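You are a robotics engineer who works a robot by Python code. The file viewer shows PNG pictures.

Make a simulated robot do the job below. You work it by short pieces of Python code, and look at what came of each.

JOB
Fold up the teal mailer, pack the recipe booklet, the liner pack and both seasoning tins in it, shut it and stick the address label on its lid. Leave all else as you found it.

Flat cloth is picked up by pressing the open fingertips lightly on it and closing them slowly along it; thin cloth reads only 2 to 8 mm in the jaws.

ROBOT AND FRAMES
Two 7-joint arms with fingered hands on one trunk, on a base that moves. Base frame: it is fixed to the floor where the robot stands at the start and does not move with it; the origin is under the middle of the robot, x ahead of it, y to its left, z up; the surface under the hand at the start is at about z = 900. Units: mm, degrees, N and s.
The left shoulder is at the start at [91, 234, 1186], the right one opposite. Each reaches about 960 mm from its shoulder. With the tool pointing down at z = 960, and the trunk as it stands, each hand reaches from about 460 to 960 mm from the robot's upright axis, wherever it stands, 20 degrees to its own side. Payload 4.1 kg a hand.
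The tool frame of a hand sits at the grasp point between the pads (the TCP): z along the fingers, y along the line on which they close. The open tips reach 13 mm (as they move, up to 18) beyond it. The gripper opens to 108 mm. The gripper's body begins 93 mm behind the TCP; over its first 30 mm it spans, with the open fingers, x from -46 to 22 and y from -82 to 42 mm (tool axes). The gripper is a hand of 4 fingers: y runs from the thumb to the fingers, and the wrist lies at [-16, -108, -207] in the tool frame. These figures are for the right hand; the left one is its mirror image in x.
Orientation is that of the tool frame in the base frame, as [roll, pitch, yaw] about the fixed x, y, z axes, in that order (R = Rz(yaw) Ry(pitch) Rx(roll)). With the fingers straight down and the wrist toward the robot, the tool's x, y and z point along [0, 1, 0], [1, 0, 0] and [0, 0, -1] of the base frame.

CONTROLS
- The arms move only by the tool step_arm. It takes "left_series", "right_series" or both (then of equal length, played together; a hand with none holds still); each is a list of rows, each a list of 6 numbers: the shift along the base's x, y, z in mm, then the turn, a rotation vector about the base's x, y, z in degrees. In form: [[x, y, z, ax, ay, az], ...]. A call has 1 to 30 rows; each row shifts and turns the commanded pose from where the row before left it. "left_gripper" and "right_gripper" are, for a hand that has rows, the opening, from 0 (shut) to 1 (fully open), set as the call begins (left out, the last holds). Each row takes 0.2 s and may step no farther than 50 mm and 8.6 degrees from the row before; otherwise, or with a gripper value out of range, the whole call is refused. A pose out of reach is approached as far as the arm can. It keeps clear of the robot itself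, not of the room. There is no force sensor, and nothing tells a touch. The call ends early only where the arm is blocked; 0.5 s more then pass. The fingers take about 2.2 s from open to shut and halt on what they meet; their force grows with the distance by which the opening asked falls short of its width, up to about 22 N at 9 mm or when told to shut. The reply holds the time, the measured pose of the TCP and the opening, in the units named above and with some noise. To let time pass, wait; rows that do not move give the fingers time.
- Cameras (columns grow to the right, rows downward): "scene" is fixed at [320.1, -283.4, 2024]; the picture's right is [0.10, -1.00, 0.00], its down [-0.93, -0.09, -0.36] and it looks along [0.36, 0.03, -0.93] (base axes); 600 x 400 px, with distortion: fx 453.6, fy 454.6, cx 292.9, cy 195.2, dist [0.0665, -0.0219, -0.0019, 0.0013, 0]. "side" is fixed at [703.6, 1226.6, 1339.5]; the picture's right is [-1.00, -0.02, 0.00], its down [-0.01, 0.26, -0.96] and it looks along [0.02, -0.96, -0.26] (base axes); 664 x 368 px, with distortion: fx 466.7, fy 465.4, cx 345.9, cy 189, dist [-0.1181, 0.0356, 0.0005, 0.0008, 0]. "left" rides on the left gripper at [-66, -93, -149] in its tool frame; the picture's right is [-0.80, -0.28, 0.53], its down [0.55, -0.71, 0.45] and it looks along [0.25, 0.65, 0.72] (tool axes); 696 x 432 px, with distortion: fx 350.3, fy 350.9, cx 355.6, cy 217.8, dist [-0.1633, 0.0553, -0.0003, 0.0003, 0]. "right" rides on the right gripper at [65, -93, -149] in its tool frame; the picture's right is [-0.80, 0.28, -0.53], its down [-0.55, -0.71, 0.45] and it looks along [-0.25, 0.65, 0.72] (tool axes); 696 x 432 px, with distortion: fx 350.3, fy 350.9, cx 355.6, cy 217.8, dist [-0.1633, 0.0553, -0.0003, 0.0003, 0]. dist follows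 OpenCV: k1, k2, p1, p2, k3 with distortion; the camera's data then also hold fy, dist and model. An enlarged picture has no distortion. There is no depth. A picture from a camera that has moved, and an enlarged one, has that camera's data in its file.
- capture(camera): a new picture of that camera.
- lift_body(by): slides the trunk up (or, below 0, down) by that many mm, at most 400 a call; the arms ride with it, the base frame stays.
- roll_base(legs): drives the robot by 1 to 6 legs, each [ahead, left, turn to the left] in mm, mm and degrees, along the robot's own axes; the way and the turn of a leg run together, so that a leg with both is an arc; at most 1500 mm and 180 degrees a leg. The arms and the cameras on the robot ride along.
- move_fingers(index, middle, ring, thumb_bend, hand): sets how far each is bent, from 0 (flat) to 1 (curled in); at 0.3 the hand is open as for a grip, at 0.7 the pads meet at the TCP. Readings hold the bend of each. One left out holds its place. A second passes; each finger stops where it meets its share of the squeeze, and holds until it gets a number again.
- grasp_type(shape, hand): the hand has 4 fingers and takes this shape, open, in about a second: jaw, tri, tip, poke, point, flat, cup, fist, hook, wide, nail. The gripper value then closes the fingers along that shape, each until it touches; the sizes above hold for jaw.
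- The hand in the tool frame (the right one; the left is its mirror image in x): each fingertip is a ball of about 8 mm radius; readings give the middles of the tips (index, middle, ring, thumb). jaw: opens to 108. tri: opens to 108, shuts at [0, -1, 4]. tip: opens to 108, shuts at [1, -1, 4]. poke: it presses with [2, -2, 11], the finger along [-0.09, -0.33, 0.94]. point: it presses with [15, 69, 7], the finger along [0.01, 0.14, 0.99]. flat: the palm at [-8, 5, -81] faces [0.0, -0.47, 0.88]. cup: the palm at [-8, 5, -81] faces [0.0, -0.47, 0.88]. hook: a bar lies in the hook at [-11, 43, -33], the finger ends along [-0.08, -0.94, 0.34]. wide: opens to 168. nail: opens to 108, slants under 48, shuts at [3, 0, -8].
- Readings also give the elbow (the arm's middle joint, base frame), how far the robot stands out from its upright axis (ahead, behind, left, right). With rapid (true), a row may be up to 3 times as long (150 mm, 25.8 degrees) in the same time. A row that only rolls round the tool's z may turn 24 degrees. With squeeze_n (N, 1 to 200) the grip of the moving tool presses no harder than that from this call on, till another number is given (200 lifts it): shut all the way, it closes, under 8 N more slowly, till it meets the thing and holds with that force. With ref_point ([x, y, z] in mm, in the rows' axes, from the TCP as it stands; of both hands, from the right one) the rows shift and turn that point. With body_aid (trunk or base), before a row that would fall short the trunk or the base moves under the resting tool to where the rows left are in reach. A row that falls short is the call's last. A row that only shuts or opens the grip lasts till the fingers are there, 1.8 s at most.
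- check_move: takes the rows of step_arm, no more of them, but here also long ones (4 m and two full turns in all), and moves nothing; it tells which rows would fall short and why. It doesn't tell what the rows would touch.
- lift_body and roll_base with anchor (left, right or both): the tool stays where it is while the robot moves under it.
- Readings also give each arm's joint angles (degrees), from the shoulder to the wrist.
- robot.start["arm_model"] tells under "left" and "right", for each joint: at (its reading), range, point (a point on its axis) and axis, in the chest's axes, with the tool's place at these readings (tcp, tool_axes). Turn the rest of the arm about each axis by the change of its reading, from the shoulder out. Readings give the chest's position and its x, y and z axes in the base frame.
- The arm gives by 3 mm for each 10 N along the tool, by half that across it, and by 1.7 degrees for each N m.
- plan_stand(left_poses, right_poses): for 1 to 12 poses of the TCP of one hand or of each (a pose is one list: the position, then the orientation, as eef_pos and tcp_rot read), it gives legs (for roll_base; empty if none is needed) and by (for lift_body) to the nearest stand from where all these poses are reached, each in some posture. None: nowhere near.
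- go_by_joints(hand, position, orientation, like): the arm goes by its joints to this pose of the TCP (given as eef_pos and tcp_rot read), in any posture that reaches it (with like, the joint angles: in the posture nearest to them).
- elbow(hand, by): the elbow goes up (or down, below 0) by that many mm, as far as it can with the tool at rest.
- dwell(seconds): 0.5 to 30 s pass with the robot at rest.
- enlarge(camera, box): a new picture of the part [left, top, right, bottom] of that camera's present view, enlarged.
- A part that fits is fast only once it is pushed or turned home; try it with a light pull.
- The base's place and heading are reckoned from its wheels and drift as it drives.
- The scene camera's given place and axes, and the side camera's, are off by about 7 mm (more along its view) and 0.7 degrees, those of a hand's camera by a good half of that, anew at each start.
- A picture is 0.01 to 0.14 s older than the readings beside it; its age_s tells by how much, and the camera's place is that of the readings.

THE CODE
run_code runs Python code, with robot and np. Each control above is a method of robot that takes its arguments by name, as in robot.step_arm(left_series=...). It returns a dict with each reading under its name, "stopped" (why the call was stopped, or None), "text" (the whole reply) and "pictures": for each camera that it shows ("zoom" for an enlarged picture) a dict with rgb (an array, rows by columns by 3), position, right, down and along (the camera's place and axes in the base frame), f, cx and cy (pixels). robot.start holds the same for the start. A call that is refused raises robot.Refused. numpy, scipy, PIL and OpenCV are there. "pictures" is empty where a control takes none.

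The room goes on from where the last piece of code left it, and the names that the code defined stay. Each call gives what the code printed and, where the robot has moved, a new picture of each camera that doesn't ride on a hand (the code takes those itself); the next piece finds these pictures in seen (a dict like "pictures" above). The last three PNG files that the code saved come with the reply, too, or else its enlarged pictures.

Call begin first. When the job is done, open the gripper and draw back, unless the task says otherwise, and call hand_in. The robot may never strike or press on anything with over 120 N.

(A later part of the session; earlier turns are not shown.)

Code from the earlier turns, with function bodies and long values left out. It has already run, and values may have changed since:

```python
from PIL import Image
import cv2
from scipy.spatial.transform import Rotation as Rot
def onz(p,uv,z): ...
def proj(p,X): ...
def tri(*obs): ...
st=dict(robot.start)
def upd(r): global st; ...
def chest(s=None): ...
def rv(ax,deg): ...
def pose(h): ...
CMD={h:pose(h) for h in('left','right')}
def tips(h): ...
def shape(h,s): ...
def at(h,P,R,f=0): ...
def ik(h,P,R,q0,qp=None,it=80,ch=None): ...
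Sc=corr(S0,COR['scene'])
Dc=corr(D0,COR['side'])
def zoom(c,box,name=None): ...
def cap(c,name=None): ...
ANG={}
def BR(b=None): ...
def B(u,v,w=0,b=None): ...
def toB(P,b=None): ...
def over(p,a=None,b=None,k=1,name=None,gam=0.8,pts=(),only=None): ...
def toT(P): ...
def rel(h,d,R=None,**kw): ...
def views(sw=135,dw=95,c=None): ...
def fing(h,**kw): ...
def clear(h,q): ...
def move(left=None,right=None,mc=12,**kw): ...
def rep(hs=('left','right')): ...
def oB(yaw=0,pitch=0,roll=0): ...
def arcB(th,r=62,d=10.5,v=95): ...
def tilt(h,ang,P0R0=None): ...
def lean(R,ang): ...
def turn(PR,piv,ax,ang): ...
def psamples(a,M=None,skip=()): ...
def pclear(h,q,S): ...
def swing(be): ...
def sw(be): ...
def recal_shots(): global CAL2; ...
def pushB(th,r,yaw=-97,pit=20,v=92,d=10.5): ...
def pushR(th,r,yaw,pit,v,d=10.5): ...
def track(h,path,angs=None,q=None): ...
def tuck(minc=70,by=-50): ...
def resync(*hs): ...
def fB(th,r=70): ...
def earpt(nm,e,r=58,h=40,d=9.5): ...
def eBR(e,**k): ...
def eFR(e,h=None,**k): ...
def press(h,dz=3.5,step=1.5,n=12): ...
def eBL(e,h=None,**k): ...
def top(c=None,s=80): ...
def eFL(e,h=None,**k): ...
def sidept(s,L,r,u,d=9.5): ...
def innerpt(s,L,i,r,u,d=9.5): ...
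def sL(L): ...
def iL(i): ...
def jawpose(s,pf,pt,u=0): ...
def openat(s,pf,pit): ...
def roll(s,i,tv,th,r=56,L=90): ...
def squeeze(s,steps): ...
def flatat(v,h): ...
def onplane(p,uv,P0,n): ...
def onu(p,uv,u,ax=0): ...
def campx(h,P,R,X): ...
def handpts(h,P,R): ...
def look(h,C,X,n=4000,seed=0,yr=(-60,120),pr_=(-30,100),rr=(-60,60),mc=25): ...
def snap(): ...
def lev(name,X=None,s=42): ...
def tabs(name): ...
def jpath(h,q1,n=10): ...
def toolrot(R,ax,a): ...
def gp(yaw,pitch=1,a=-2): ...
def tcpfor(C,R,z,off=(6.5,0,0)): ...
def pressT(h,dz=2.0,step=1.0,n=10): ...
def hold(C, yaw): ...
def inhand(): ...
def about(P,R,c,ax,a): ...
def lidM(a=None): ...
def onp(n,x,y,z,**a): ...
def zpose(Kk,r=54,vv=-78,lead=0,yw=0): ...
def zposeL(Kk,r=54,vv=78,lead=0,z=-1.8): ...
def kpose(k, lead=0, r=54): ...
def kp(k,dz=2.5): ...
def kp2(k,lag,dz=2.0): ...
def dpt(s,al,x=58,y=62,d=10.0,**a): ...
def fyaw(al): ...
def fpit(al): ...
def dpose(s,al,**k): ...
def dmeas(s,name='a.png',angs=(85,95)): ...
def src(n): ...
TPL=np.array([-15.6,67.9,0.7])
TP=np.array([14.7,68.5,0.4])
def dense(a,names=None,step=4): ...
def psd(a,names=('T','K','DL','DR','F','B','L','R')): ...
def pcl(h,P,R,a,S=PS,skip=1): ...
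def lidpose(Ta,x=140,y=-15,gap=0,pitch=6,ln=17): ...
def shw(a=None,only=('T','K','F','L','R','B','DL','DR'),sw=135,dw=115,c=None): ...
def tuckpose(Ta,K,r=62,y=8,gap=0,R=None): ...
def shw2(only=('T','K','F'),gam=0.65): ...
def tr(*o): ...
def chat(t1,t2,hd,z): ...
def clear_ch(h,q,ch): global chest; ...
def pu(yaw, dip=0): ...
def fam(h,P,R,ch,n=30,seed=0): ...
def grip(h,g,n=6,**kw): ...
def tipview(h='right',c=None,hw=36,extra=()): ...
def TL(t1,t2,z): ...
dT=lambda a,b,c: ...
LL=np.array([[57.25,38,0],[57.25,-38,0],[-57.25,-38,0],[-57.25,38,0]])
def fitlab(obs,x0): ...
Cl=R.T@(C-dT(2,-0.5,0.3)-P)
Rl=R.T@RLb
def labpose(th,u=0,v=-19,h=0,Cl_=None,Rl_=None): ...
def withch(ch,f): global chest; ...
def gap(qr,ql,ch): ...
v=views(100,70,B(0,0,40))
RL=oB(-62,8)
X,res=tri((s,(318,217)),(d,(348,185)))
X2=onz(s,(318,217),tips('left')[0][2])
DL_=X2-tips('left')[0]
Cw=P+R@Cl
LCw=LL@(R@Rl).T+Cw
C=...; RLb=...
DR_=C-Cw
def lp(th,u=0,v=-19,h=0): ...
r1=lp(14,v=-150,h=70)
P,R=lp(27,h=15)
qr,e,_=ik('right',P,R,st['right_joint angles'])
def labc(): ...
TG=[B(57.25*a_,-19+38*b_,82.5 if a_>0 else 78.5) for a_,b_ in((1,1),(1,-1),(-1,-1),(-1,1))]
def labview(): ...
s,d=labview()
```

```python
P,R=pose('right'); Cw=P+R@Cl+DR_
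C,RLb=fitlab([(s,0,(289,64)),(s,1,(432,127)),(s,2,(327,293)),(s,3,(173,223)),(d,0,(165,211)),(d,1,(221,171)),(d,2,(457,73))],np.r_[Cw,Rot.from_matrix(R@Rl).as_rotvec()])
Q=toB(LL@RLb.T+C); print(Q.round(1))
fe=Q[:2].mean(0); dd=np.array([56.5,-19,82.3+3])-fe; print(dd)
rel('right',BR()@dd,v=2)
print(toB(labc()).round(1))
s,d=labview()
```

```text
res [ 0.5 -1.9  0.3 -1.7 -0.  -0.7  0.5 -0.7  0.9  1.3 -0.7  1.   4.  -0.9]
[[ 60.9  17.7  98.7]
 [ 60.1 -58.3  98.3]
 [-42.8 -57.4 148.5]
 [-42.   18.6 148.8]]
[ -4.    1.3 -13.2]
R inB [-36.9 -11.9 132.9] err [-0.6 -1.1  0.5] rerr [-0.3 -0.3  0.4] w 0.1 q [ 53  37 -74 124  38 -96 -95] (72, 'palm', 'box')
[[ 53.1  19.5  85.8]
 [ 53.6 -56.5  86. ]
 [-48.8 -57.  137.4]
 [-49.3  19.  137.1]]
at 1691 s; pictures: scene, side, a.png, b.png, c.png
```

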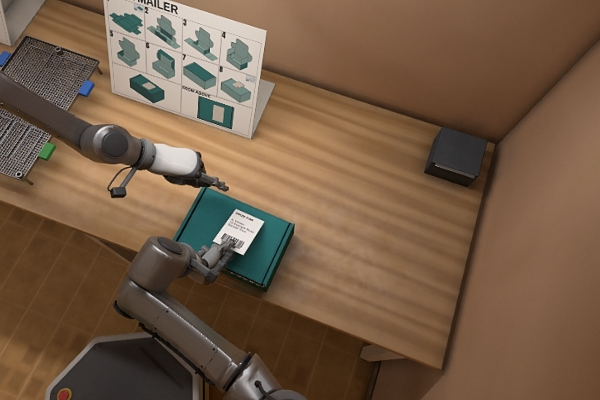

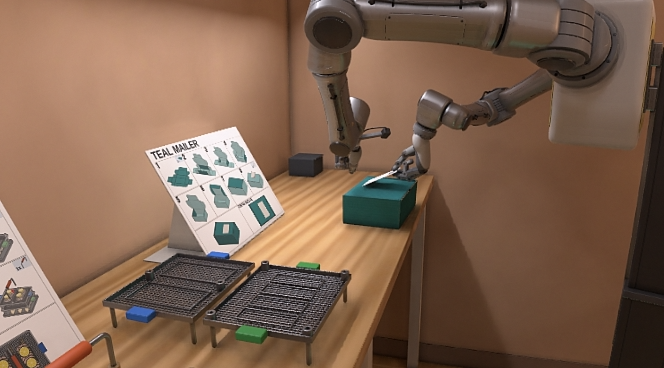

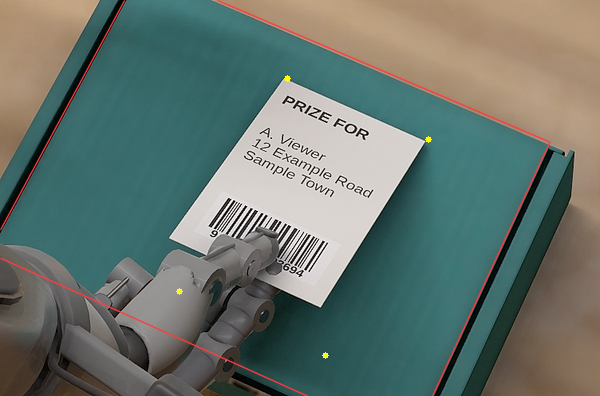

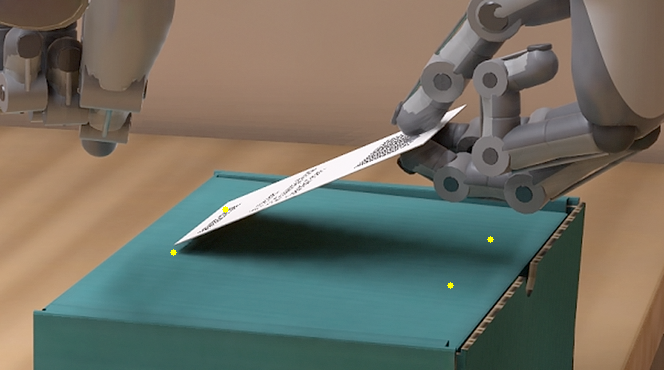

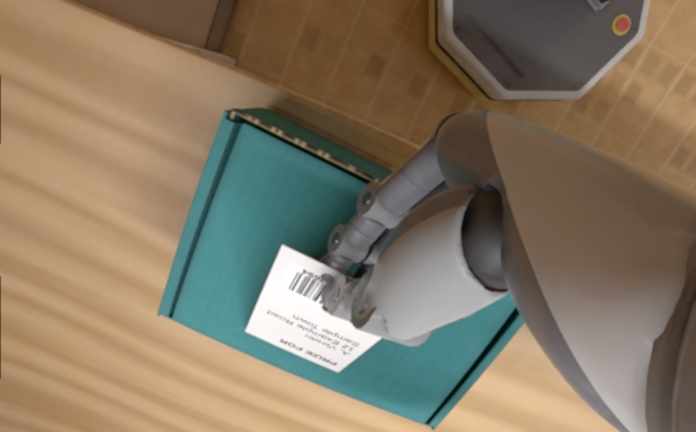

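```python
rel('right',BR()@np.array([1.3,-0.7,-4.2]),v=1.5,quiet=True)
move(left=at('left',B(53,-19,125)-DL_,RL,TPL),v=15,quiet=True); move(left=at('left',B(51.5,-19,99)-DL_,RL,TPL),v=5)
print(toB(tips('left')+DL_).round(1))
s,d=labview()
```

```text
L inB [36.7 56.1 89.2] err [-0.8 -0.5 -1. ] rerr [ 0.2  0.  -0.1] w 0.0 q [  88   39 -123   97   -6  -20  115] (86, 'palm', 'box')
[[ 51.2 -19.7  98.2]
 [ 35.1  66.2 148.3]
 [ 47.9  77.6 154.8]
 [ 37.3  15.2 121.9]]
at 1696 s; pictures: scene, side, a.png, b.png, c.png
```

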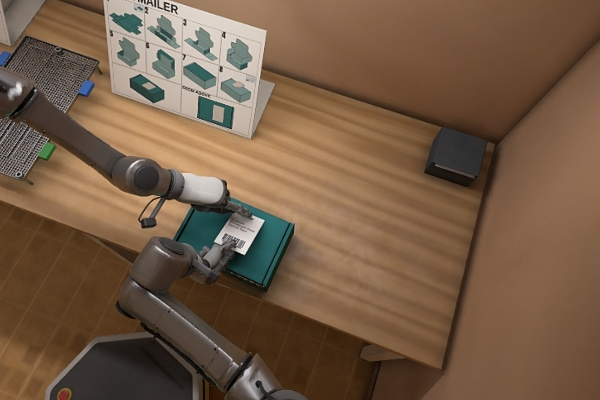

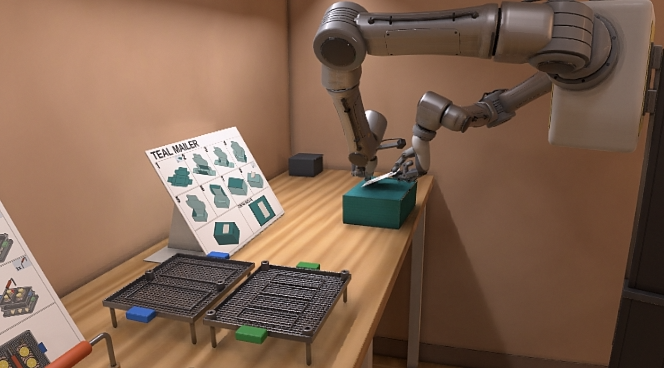

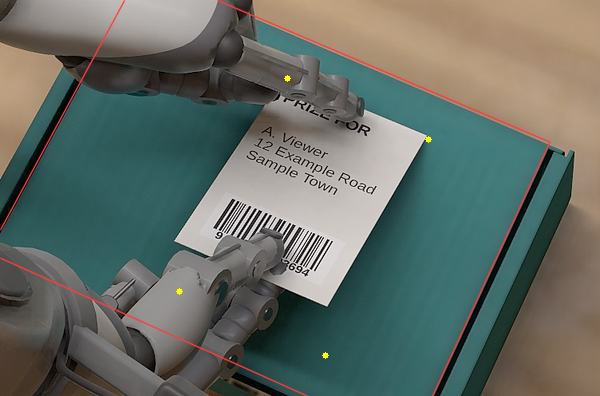

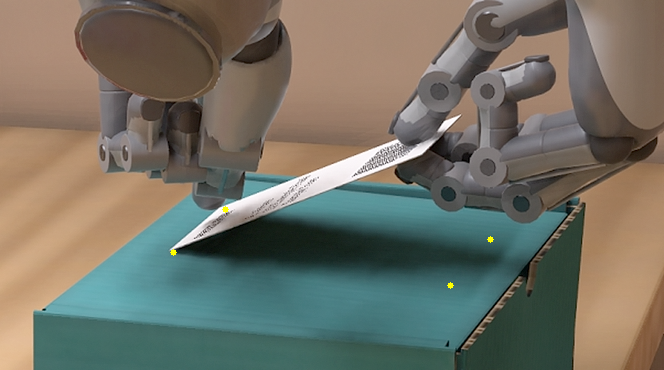

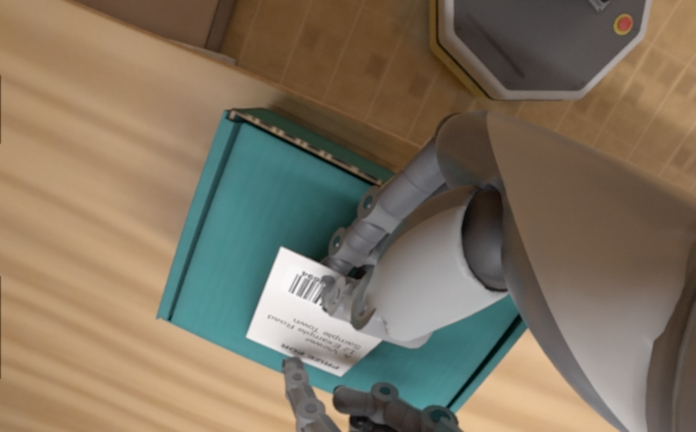

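```python
rel('left',BR()@np.array([-1.5,0,0]),quiet=True)
for i in range(6):
    rel('left',[0,0,-1.2],quiet=True,tol=14)
    e=pose('left')[0]-CMD['left'][0]; print(round(toB(CMD['left'][0]+CMD['left'][1]@TPL)[2],1),e.round(1),toB(tips('left')[0]+DL_).round(1))
s,d=labview()
```

```text
97.8 [ 0.1 -1.6  0.2] [ 50.9 -20.5  98.2]
96.6 [ 0.3 -0.4 -0. ] [ 50.7 -19.3  96.8]
95.4 [-0.6 -1.4 -0.2] [ 50.2 -20.5  95.4]
94.2 [-0.6 -1.9 -0.2] [ 50.2 -21.   94.4]
93.0 [-1.  -0.5  1.5] [ 49.4 -19.7  94.9]
91.8 [-1.1 -1.2  1. ] [ 49.5 -20.4  93.3]
at 1701 s; pictures: scene, side, a.png, b.png, c.png
```

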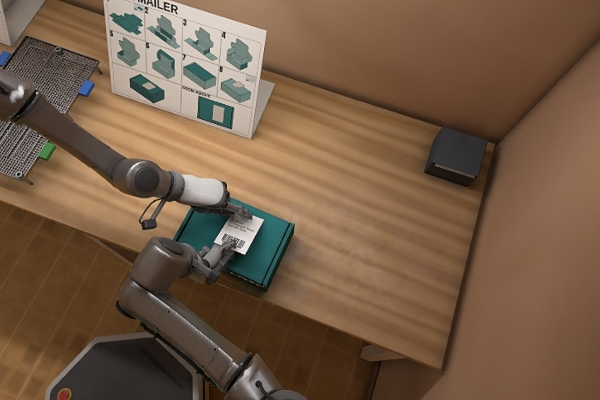

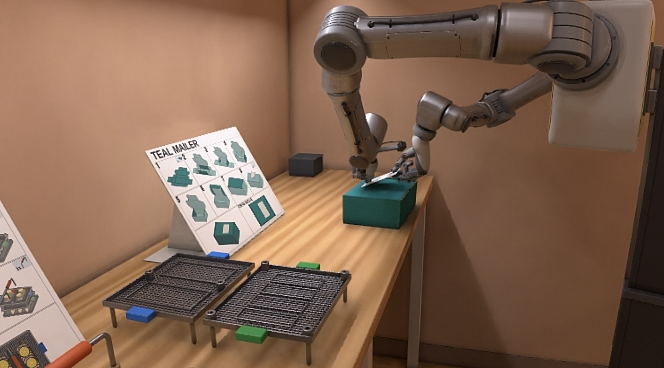

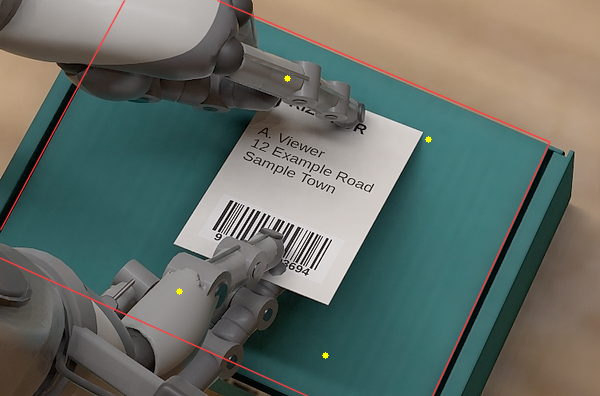

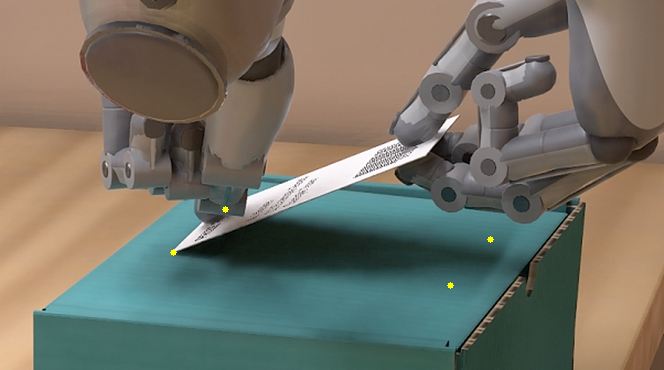

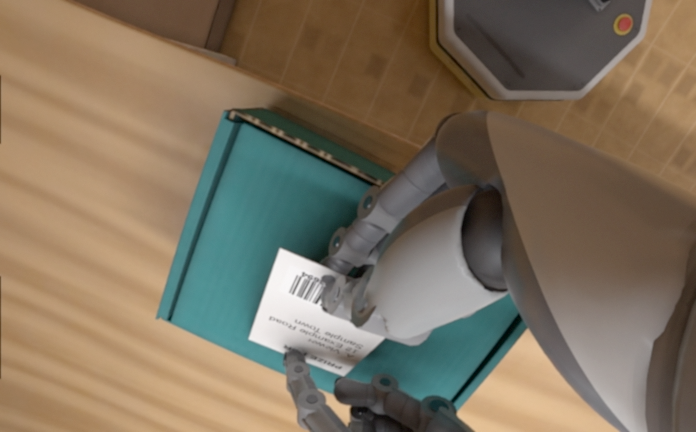

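```python
fing('right',thumb_bend=0.58); print(st['right_fingertips'])
s,d=labview()
```

```text
[[7.7, 1.5, 4.3], [-10.2, 5.2, 4.5], [-26.8, -4.4, -70.8], [-2.0, -25.1, 2.6]]
at 1702 s; pictures: scene, side, a.png, b.png, c.png
```

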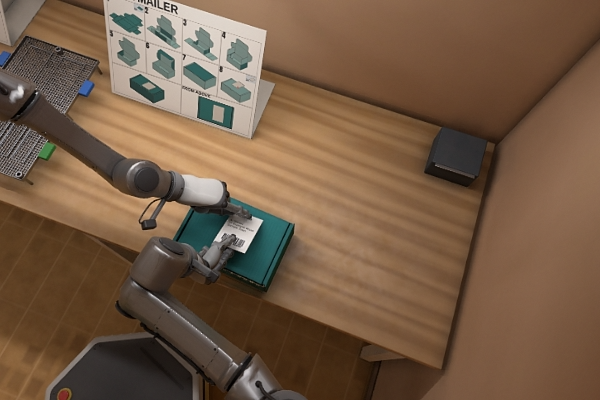

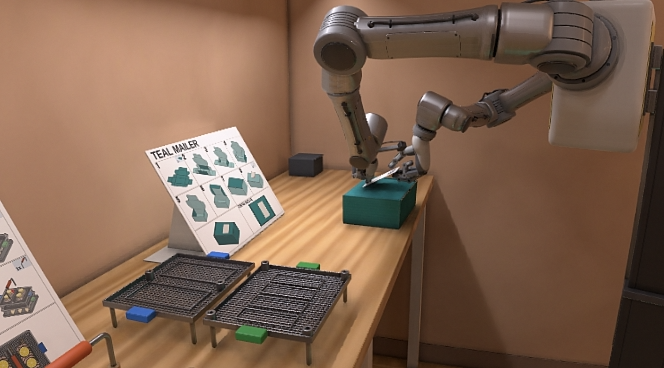

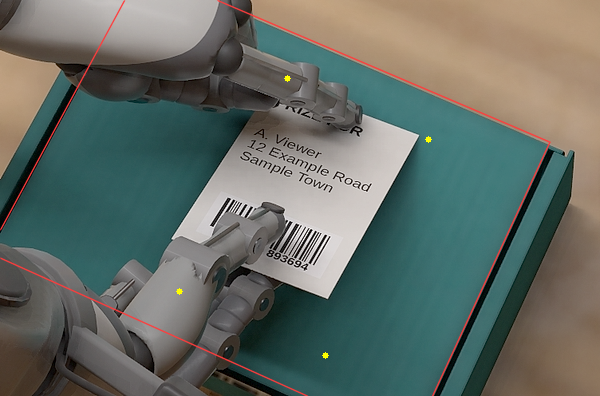

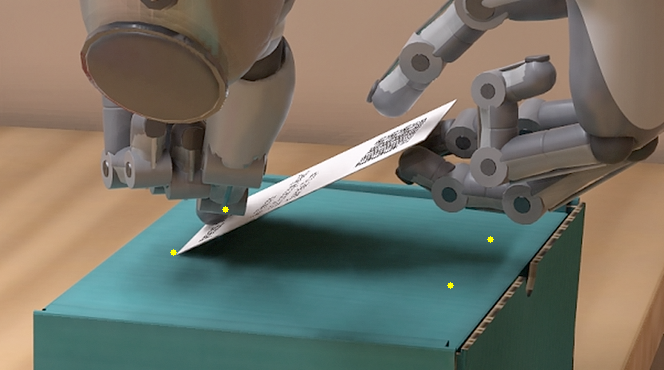

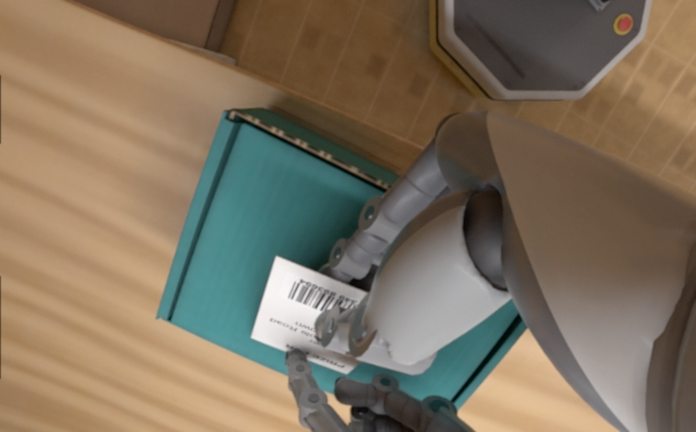

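```python
print(toB(tips('right')+DR_).round(1))
dB=lambda *a: BR()@np.array(a,float)
move(right=(CMD['right'][0]+dB(-8,0,-7),None),left=(CMD['left'][0]+dB(0,0,-1.0),None),v=1.5,quiet=True,tol=14)
s,d=labview()
print(toB(tips('right')+DR_).round(1), (pose('left')[0]-CMD['left'][0]).round(1))
```

```text
[[-38.8 -29.  123.6]
 [-37.6 -11.4 118.8]
 [-92.5  18.9 164.7]
 [-24.6 -19.6 146.2]]
[[-45.5 -29.5 116.5]
 [-44.2 -11.9 111.7]
 [-98.9  18.5 157.7]
 [-30.  -21.  138.7]] [ 0.6 -1.2 -0.9]
at 1704 s; pictures: scene, side, a.png, b.png, c.png
```

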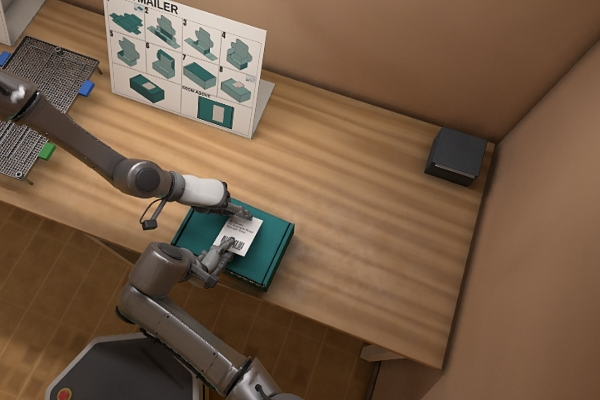

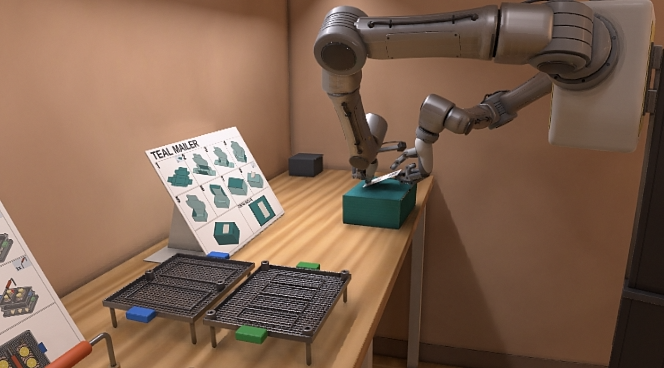

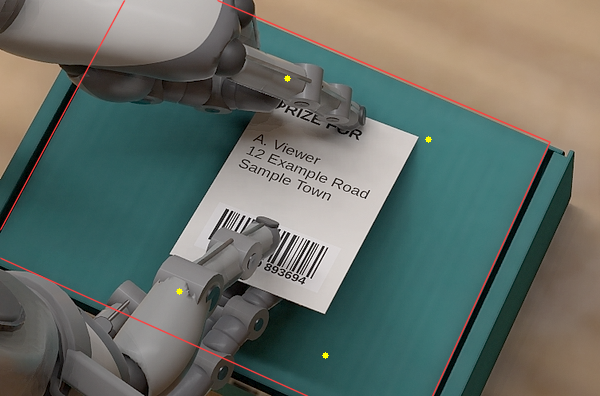

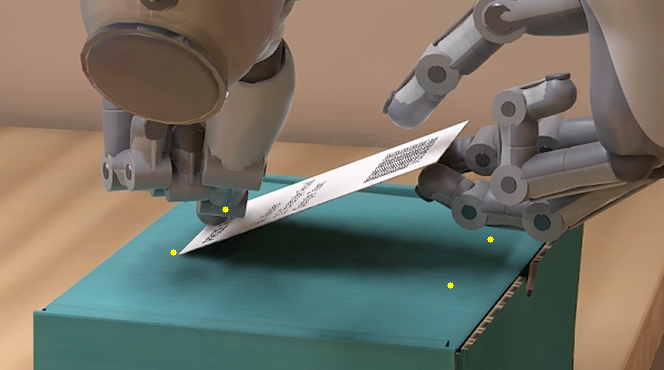

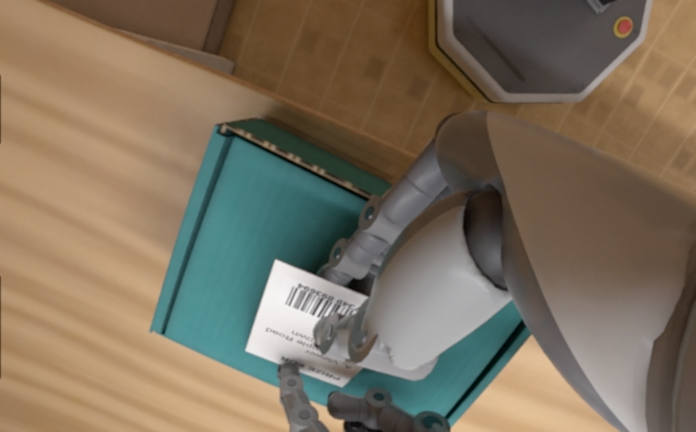

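```python
move(right=(CMD['right'][0]+dB(-12,0,0),None),left=(CMD['left'][0]+dB(0,0,-1.2),None),v=1.5,quiet=True,tol=14)
move(right=(CMD['right'][0]+dB(-18,0,0),None),left=(CMD['left'][0]+dB(0,0,-2.2),None),v=1.5,quiet=True,tol=14)
s,d=labview()
print(toB(tips('right')+DR_).round(1), (pose('left')[0]-CMD['left'][0]).round(1),toB(tips('left')[0]+DL_).round(1))
```

```text
[[ -76.   -30.9  115.2]
 [ -75.1  -13.6  110.4]
 [-129.3   17.3  156.4]
 [ -60.3  -21.8  139.2]] [-0.7  0.  -0.1] [ 49.4 -17.8  88.3]
at 1709 s; pictures: scene, side, a.png, b.png, c.png
```

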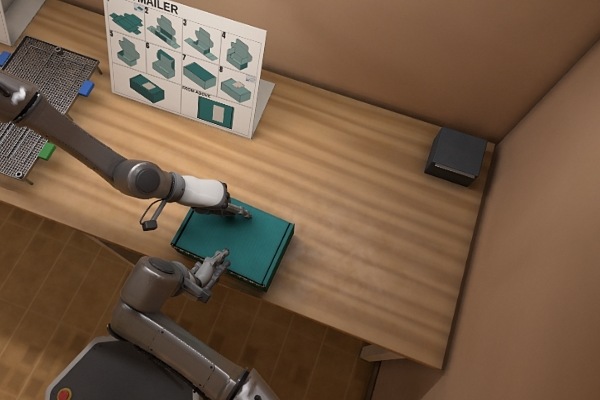

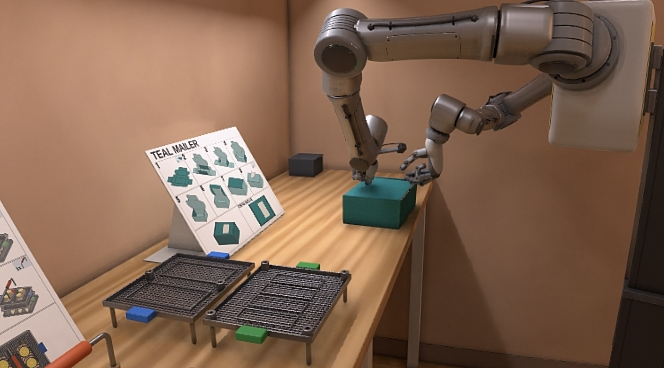

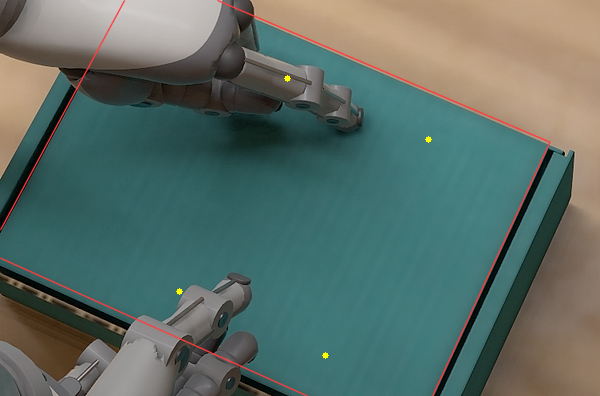

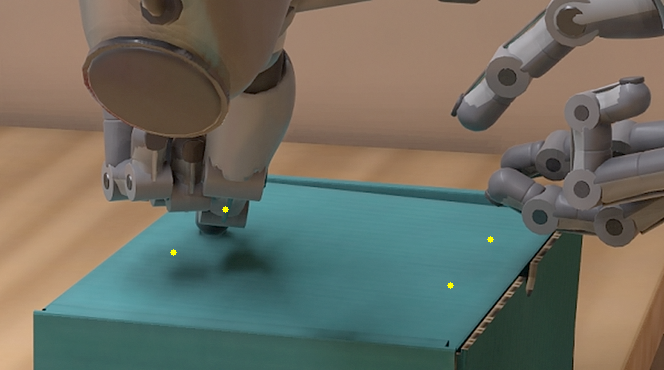

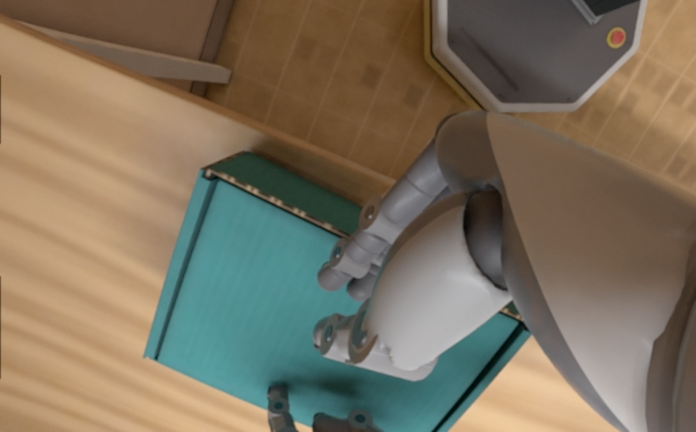

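```python
rel('left',[0,0,6],v=1.5,tol=14,quiet=True)
upd(robot.dwell(seconds=1))
s,d=labview()
```

```text
at 1711 s; pictures: scene, side, a.png, b.png, c.png
```

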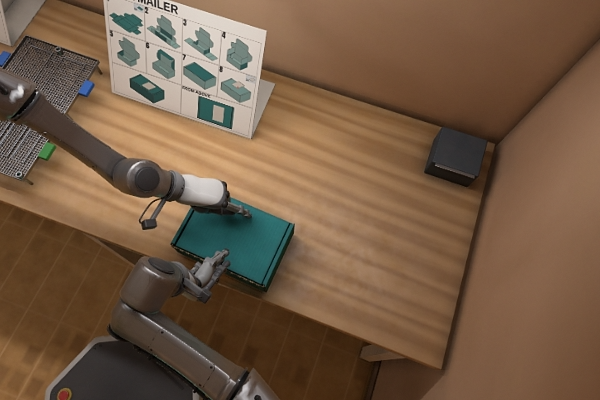

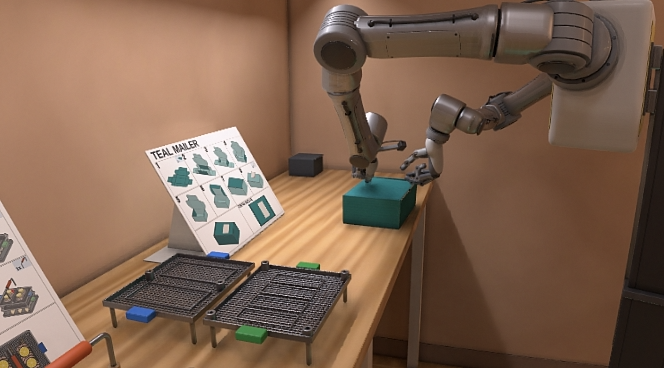

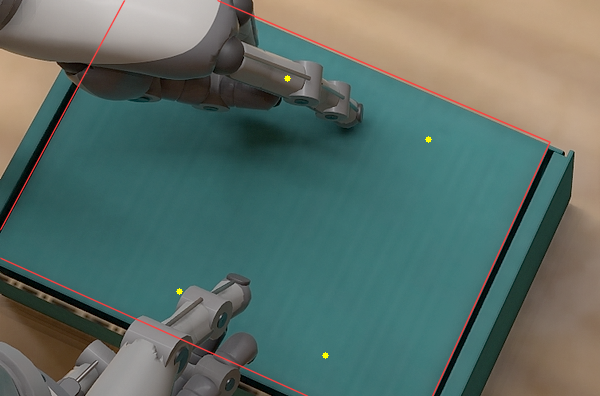

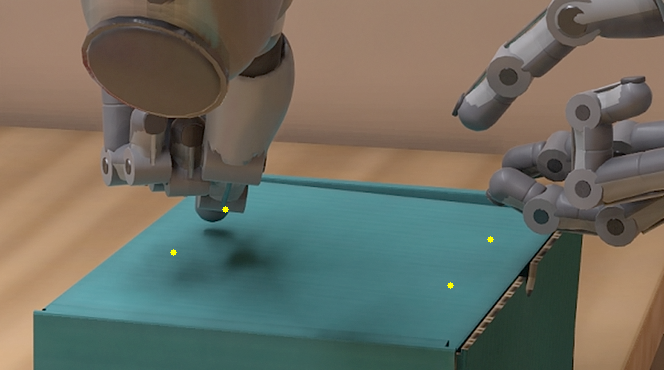

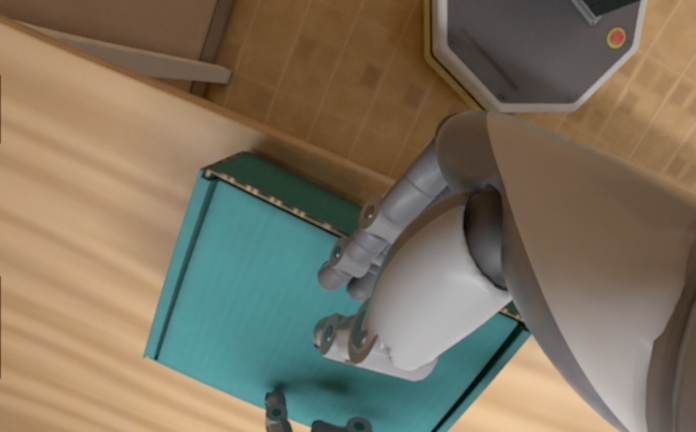

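```python
v_before=v
move(left=at('left',B(75,120,170)-DL_,RL,TPL),v=15,quiet=True)
move(right=(CMD['right'][0]+dB(-10,-60,30),None),v=15,quiet=True)
move(right=(CMD['right'][0]+dB(20,-120,20),None),v=20)
v2=views(100,70,B(0,0,40))
A=np.asarray(v_before[0]['rgb']).astype(float); Bn=np.asarray(v2[0]['rgb']).astype(float)
D=cv2.GaussianBlur((Bn-A),(0,0),1.2); Image.fromarray(np.clip(128+8*D,0,255).astype(np.uint8)).save('a.png')
over(v2[0],name='b.png',only=[],gam=0.7); over(v2[1],name='c.png',only=[],gam=0.7)
```

```text
R inB [ -62.3 -194.2  170.7] err [ 0.1 -3.1 -0.5] rerr [-0.3 -0.3  0.2] w 16.0 q [  48   65  -64  130   47  -82 -110] (124, 'palm', 'box')
at 1717 s; pictures: scene, side, a.png, b.png, c.png
```

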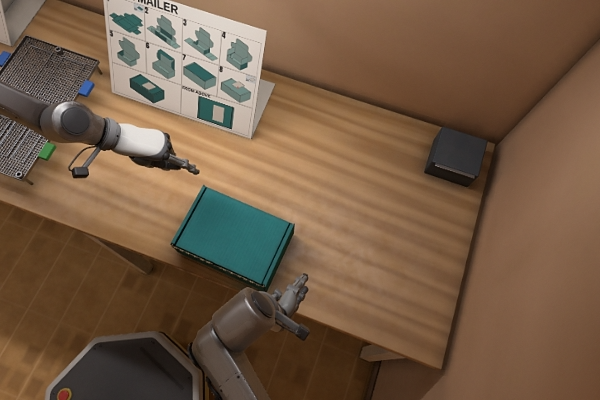

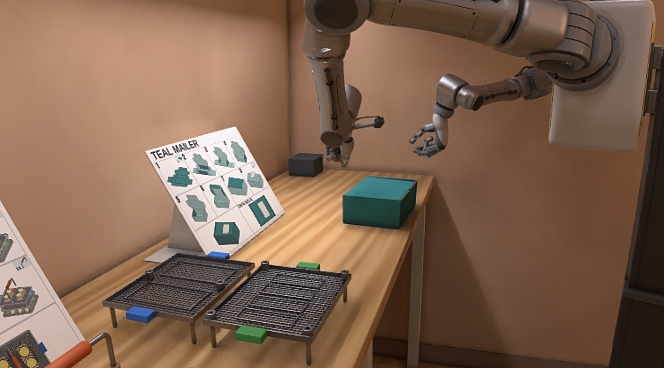

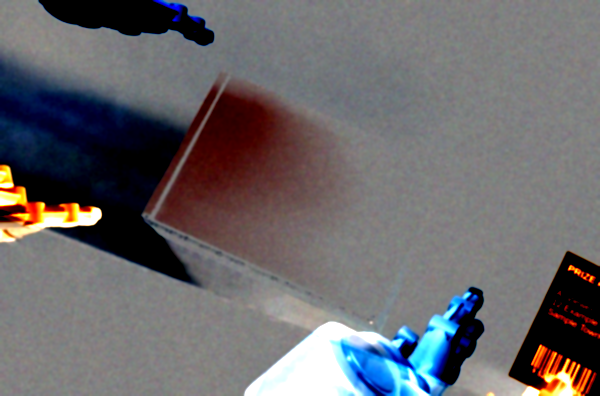

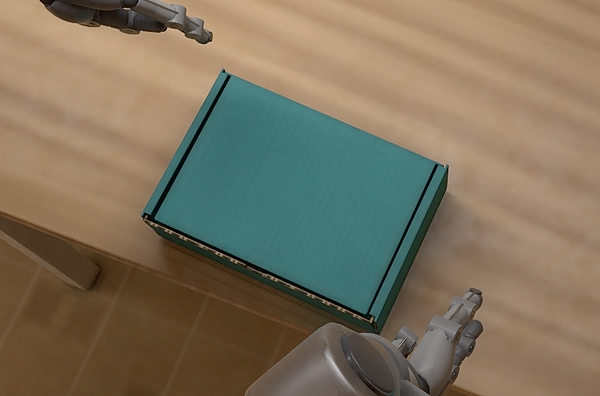

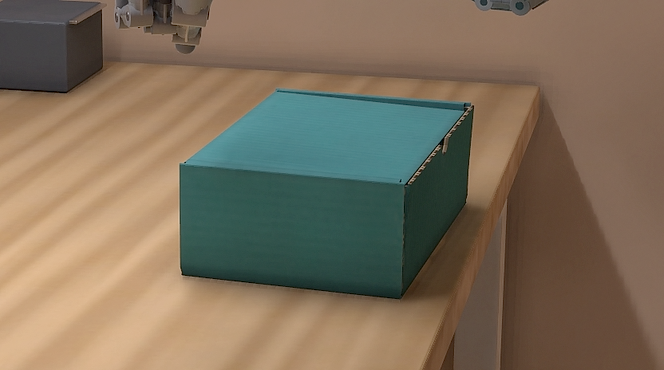

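```python
pr=cap('right'); over(pr,name='a.png',only=[],gam=0.6); pl=cap('left'); over(pl,name='b.png',only=[],gam=0.6)
c=proj(Sc,B(-82,0,80))[0]; z=zoom('scene',[c[0]-30,c[1]-20,c[0]+30,c[1]+20]); over(z,name='c.png',only=[],gam=0.5)
```

```text
at 1717 s; pictures: a.png, b.png, c.png
```

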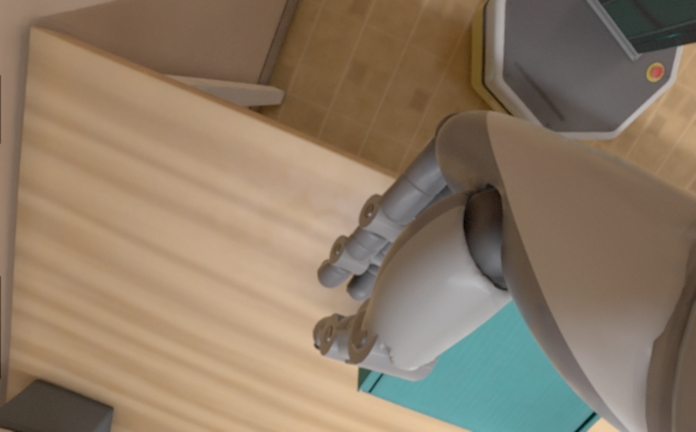

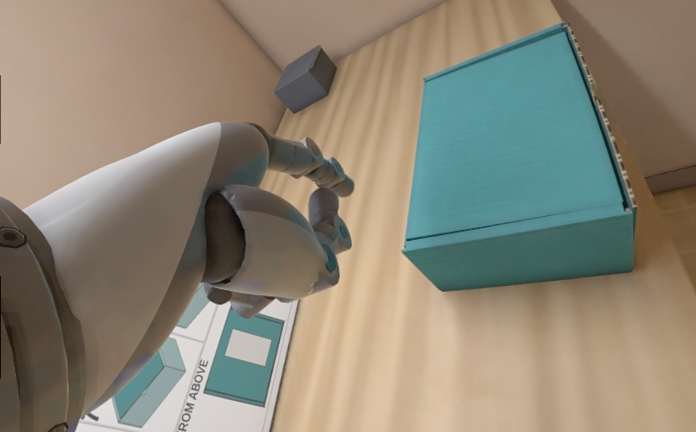

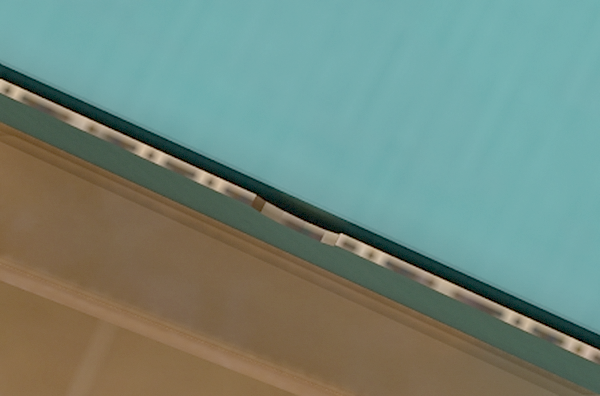

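```python
shape('right','point'); fing('right',index=0.27)
RR=oB(20,45)
Pn,_=at('right',B(-86,0,80)-DR_,RR,TP)
F=fam('right',Pn,RR,chest(),n=40)
for q,mg,pts in sorted(F,key=lambda r:-r[1])[:8]: print(q.round(),round(mg),toT(pts[3]).round(),clear('right',q))
RB=rv(BR()[:,1],8)@oB(-85,5)
Pb,_=at('left',B(93,0,62)-DL_,RB,TPL); ql,e,pts=ik('left',Pb,RB,st['left_joint angles']); print(ql.round(),e,clear('left',ql),pcl('left',Pb+DL_,RB,ANG))
print(st['right_joint angles'],st['right_fingertips'])
```

```text
[-12.  21. -20. 101. -76.  16.  90.] 43 [ -38.  -56. 1015.] (69, 'palm', 'box')
[-12.  22. -21. 101. -76.  15.  90.] 43 [ -38.  -58. 1016.] (69, 'palm', 'box')
[-10.  27. -29. 102. -59.   7.  77.] 42 [ -37.  -90. 1027.] (69, 'palm', 'box')
[-10.  28. -30. 103. -55.   6.  73.] 41 [ -37.  -94. 1028.] (69, 'palm', 'box')
[ -9.  29. -33. 105. -42.   2.  61.] 39 [ -37. -101. 1031.] (69, 'palm', 'box')
[-14.  12. -11. 100. -87.  27.  94.] 35 [ -33.   -1. 1003.] (69, 'palm', 'box')
[ -9.  29. -35. 109. -16.  -3.  35.] 35 [ -39. -101. 1032.] (69, 'palm', 'box')
[ -9.  29. -35. 110. -15.  -3.  33.] 34 [ -39. -101. 1032.] (69, 'palm', 'box')
[  77.   33. -115.   59.   -6.   31.   97.] 3.553376173296522e-13 (56, 'palm', 'box') (8, 1, 'B')
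[48.1, 64.8, -64.0, 130.3, 47.2, -82.0, -110.0] [[8.6, 63.2, 2.4], [-10.6, -7.0, -59.8], [-27.0, -10.5, -68.1], [11.0, 34.4, -30.6]]
at 1720 s; pictures: scene, side
```

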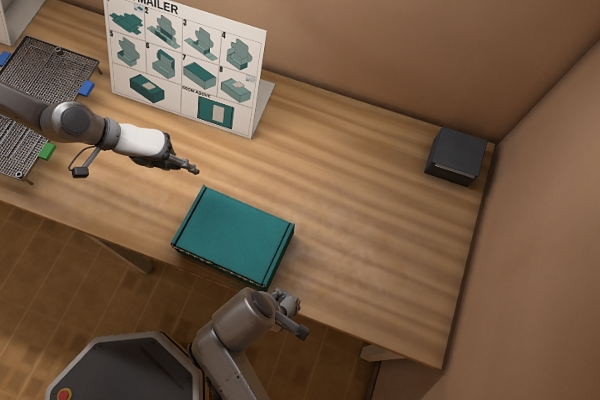

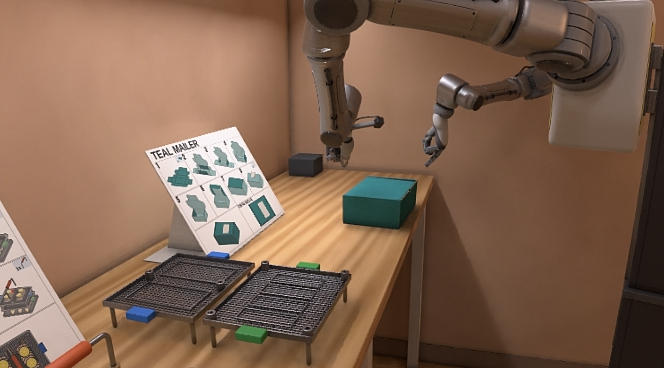

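```python
def touch(h,n=12,step=1.2,lim=1.8,D=None,tp=None,dirn=(0,0,-1)):
    D=(DL_ if h=='left' else DR_) if D is None else D; dv=dB(*dirn); es=[]; out=[]
    for i in range(n):
        rel(h,dv*step,quiet=True,tol=14)
        e=-(pose(h)[0]-CMD[h][0])@dv; es.append(e); out.append((round(float(e),1),toB(tips(h)[0]+D).round(1).tolist()))
        if i>0 and e>lim and es[-2]>0.3: break
    for o in out[-4:]: print(o)
RL=oB(-55,8)
move(left=at('left',B(-84,40,125)-DL_,RL,TPL),v=20,quiet=True); move(left=at('left',B(-84,40,95)-DL_,RL,TPL),v=6)
touch('left',10)
move(left=at('left',B(-84,40,100)-DL_,RL,TPL),v=6,quiet=True,tol=14); move(left=at('left',B(-85,0,100)-DL_,RL,TPL),v=8,quiet=True); move(left=at('left',B(-85,0,93)-DL_,RL,TPL),v=4,quiet=True)
touch('left',14)
s,d=tipview('left',c=tips('left')[0]+DL_,hw=30); pl=cap('left'); over(pl,name='c.png',only=[],gam=0.6)
```

```text
L inB [-105.1  111.6   85.5] err [ 0.6 -1.8 -0.7] rerr [ 0.1 -0.1  0. ] w 103.8 q [  84   42 -127  125   -8  -52  116] (81, 'palm', 'box')
(-0.1, [-82.9, 40.3, 86.8])
(0.6, [-80.4, 39.6, 87.1])
(-0.1, [-81.2, 38.8, 86.6])
(-0.0, [-81.1, 38.9, 86.0])
(0.8, [-84.6, 0.3, 86.6])
(0.2, [-84.7, -0.9, 84.8])
(0.5, [-83.6, -1.2, 84.1])
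(2.1, [-84.3, -0.5, 84.6])
at 1739 s; pictures: scene, side, a.png, b.png, c.png
```

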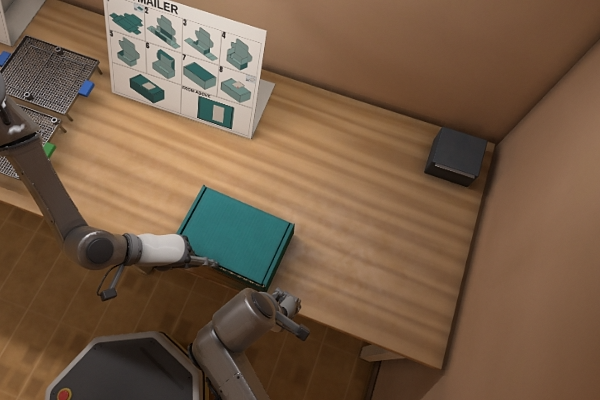

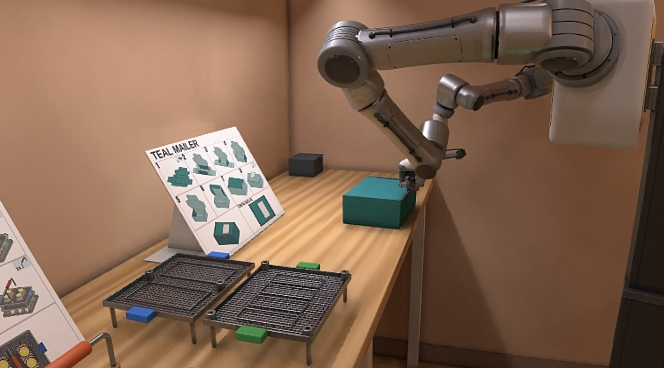

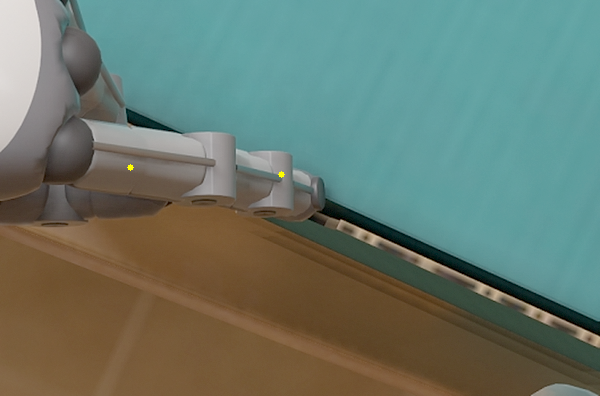

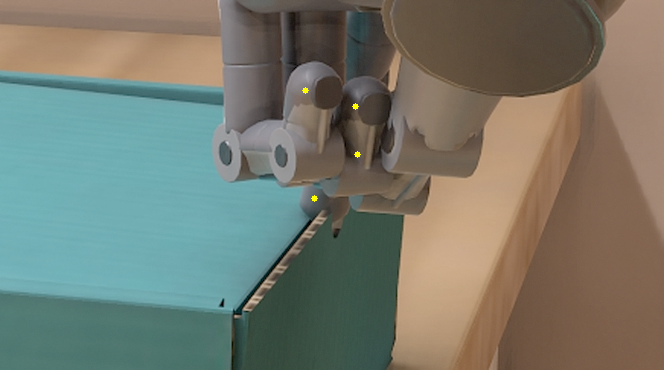

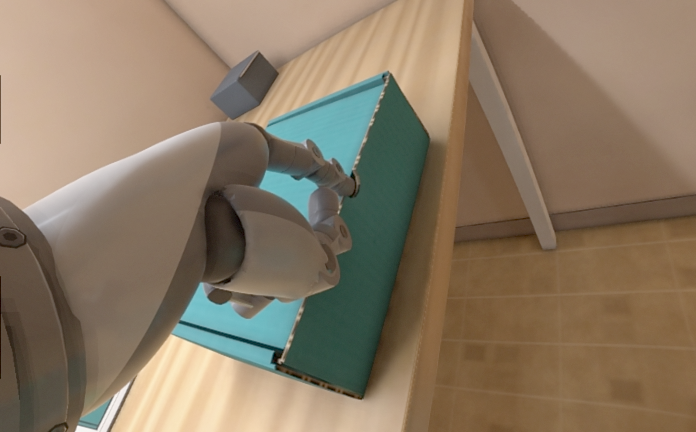

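```python
move(left=at('left',B(-85,0,92)-DL_,RL,TPL),v=4,quiet=True,tol=14); move(left=at('left',B(-88.5,0,89)-DL_,RL,TPL),v=4,quiet=True)
touch('left',13)
s,d=tipview('left',c=tips('left')[0]+DL_,hw=30); pl=cap('left')
z=robot.enlarge(camera='left',box=[290,140,410,215])['pictures']['zoom']; over(z,name='c.png',only=[],gam=0.6)
```

```text
(0.7, [-87.8, -0.4, 80.5])
(0.6, [-86.0, -3.4, 81.6])
(1.5, [-86.8, -2.7, 80.0])
(2.6, [-86.8, -2.8, 80.1])
at 1747 s; pictures: scene, side, a.png, b.png, c.png
```

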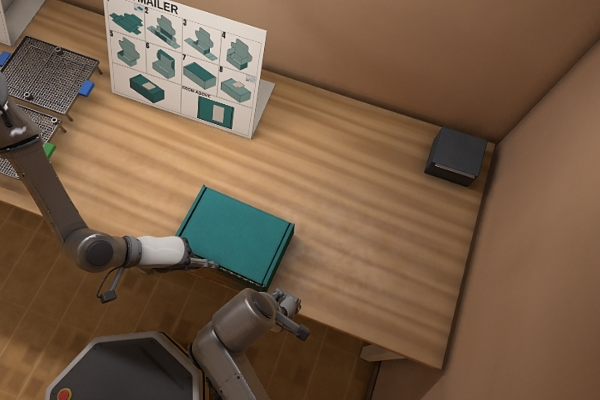

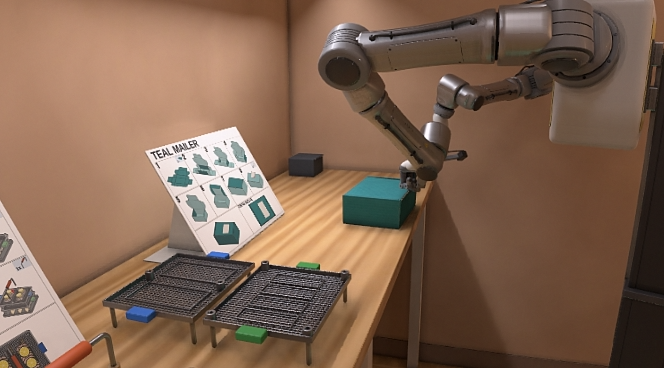

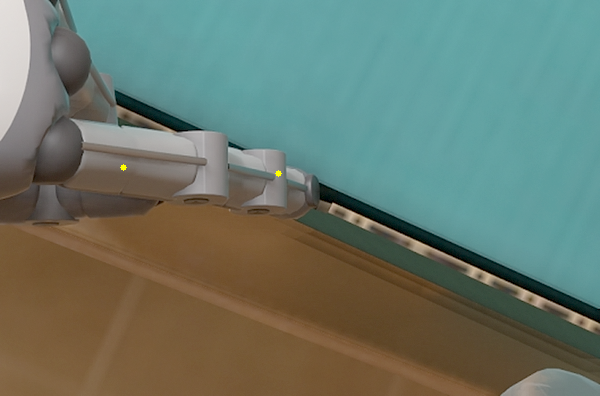

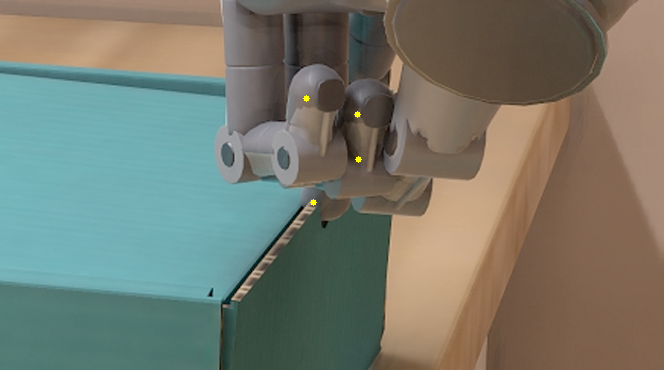

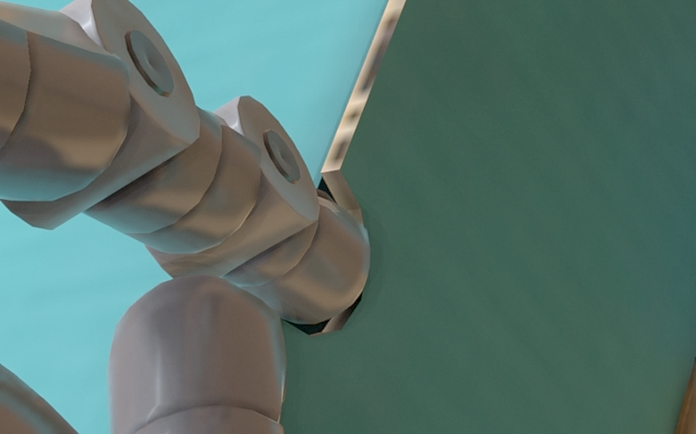

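```python
rel('left',[0,0,12],v=4,tol=14,quiet=True); rel('left',[0,0,30],quiet=True)
RB=oB(-62,8)
move(left=at('left',B(100,0,125)-DL_,RB,TPL),v=25)
for yw,pt in((0,65),(-15,65),(15,65),(35,65),(0,45),(-20,50),(50,60)):
    RR=oB(yw,pt); Pn,_=at('right',B(-86,-2,80)-DR_,RR,TP)
    F=fam('right',Pn,RR,chest(),n=16); F=[f for f in F if abs(f[0][5])>22 and clear('right',f[0])[0]>25]
    print(yw,pt,[(q.round().astype(int).tolist(),round(mg),toT(pts[3]).round().tolist()) for q,mg,pts in sorted(F,key=lambda r:-r[1])[:2]])
```

```text
L inB [ 86.2  74.  116.5] err [-0.2 -1.9  0.3] rerr [0.1 0.2 0. ] w 103.7 q [  87   42 -120   93    2  -13  105] (113, 'palm', 'box')
0 65 [([-14, 16, -35, 107, 55, 24, -51], 37, [-45.0, -9.0, 1010.0]), ([-3, 31, -51, 110, 81, 42, -66], 34, [-3.0, -117.0, 1036.0])]
-15 65 [([-8, 18, -47, 108, 80, 48, -78], 36, [-16.0, -33.0, 1009.0]), ([7, 30, -66, 109, 93, 70, -79], 35, [57.0, -125.0, 1035.0])]
15 65 [([-11, 19, -34, 97, 13, 24, -3], 42, [-30.0, -38.0, 1013.0]), ([-7, 27, -40, 102, 39, 24, -24], 42, [-24.0, -87.0, 1027.0])]
35 65 [([5, 37, -50, 89, 18, 37, 10], 55, [37.0, -168.0, 1061.0]), ([6, 37, -51, 90, 19, 37, 10], 54, [37.0, -170.0, 1062.0])]
0 45 [([-7, 32, -35, 124, 142, 31, -120], 20, [-30.0, -124.0, 1044.0]), ([-8, 30, -32, 123, 145, 29, -124], 19, [-36.0, -111.0, 1040.0])]
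-20 50 [([-7, 20, -45, 121, 111, 54, -106], 23, [-13.0, -47.0, 1012.0]), ([4, 28, -58, 121, 114, 70, -99], 23, [43.0, -115.0, 1031.0])]
50 60 []
at 1751 s; pictures: scene, side
```

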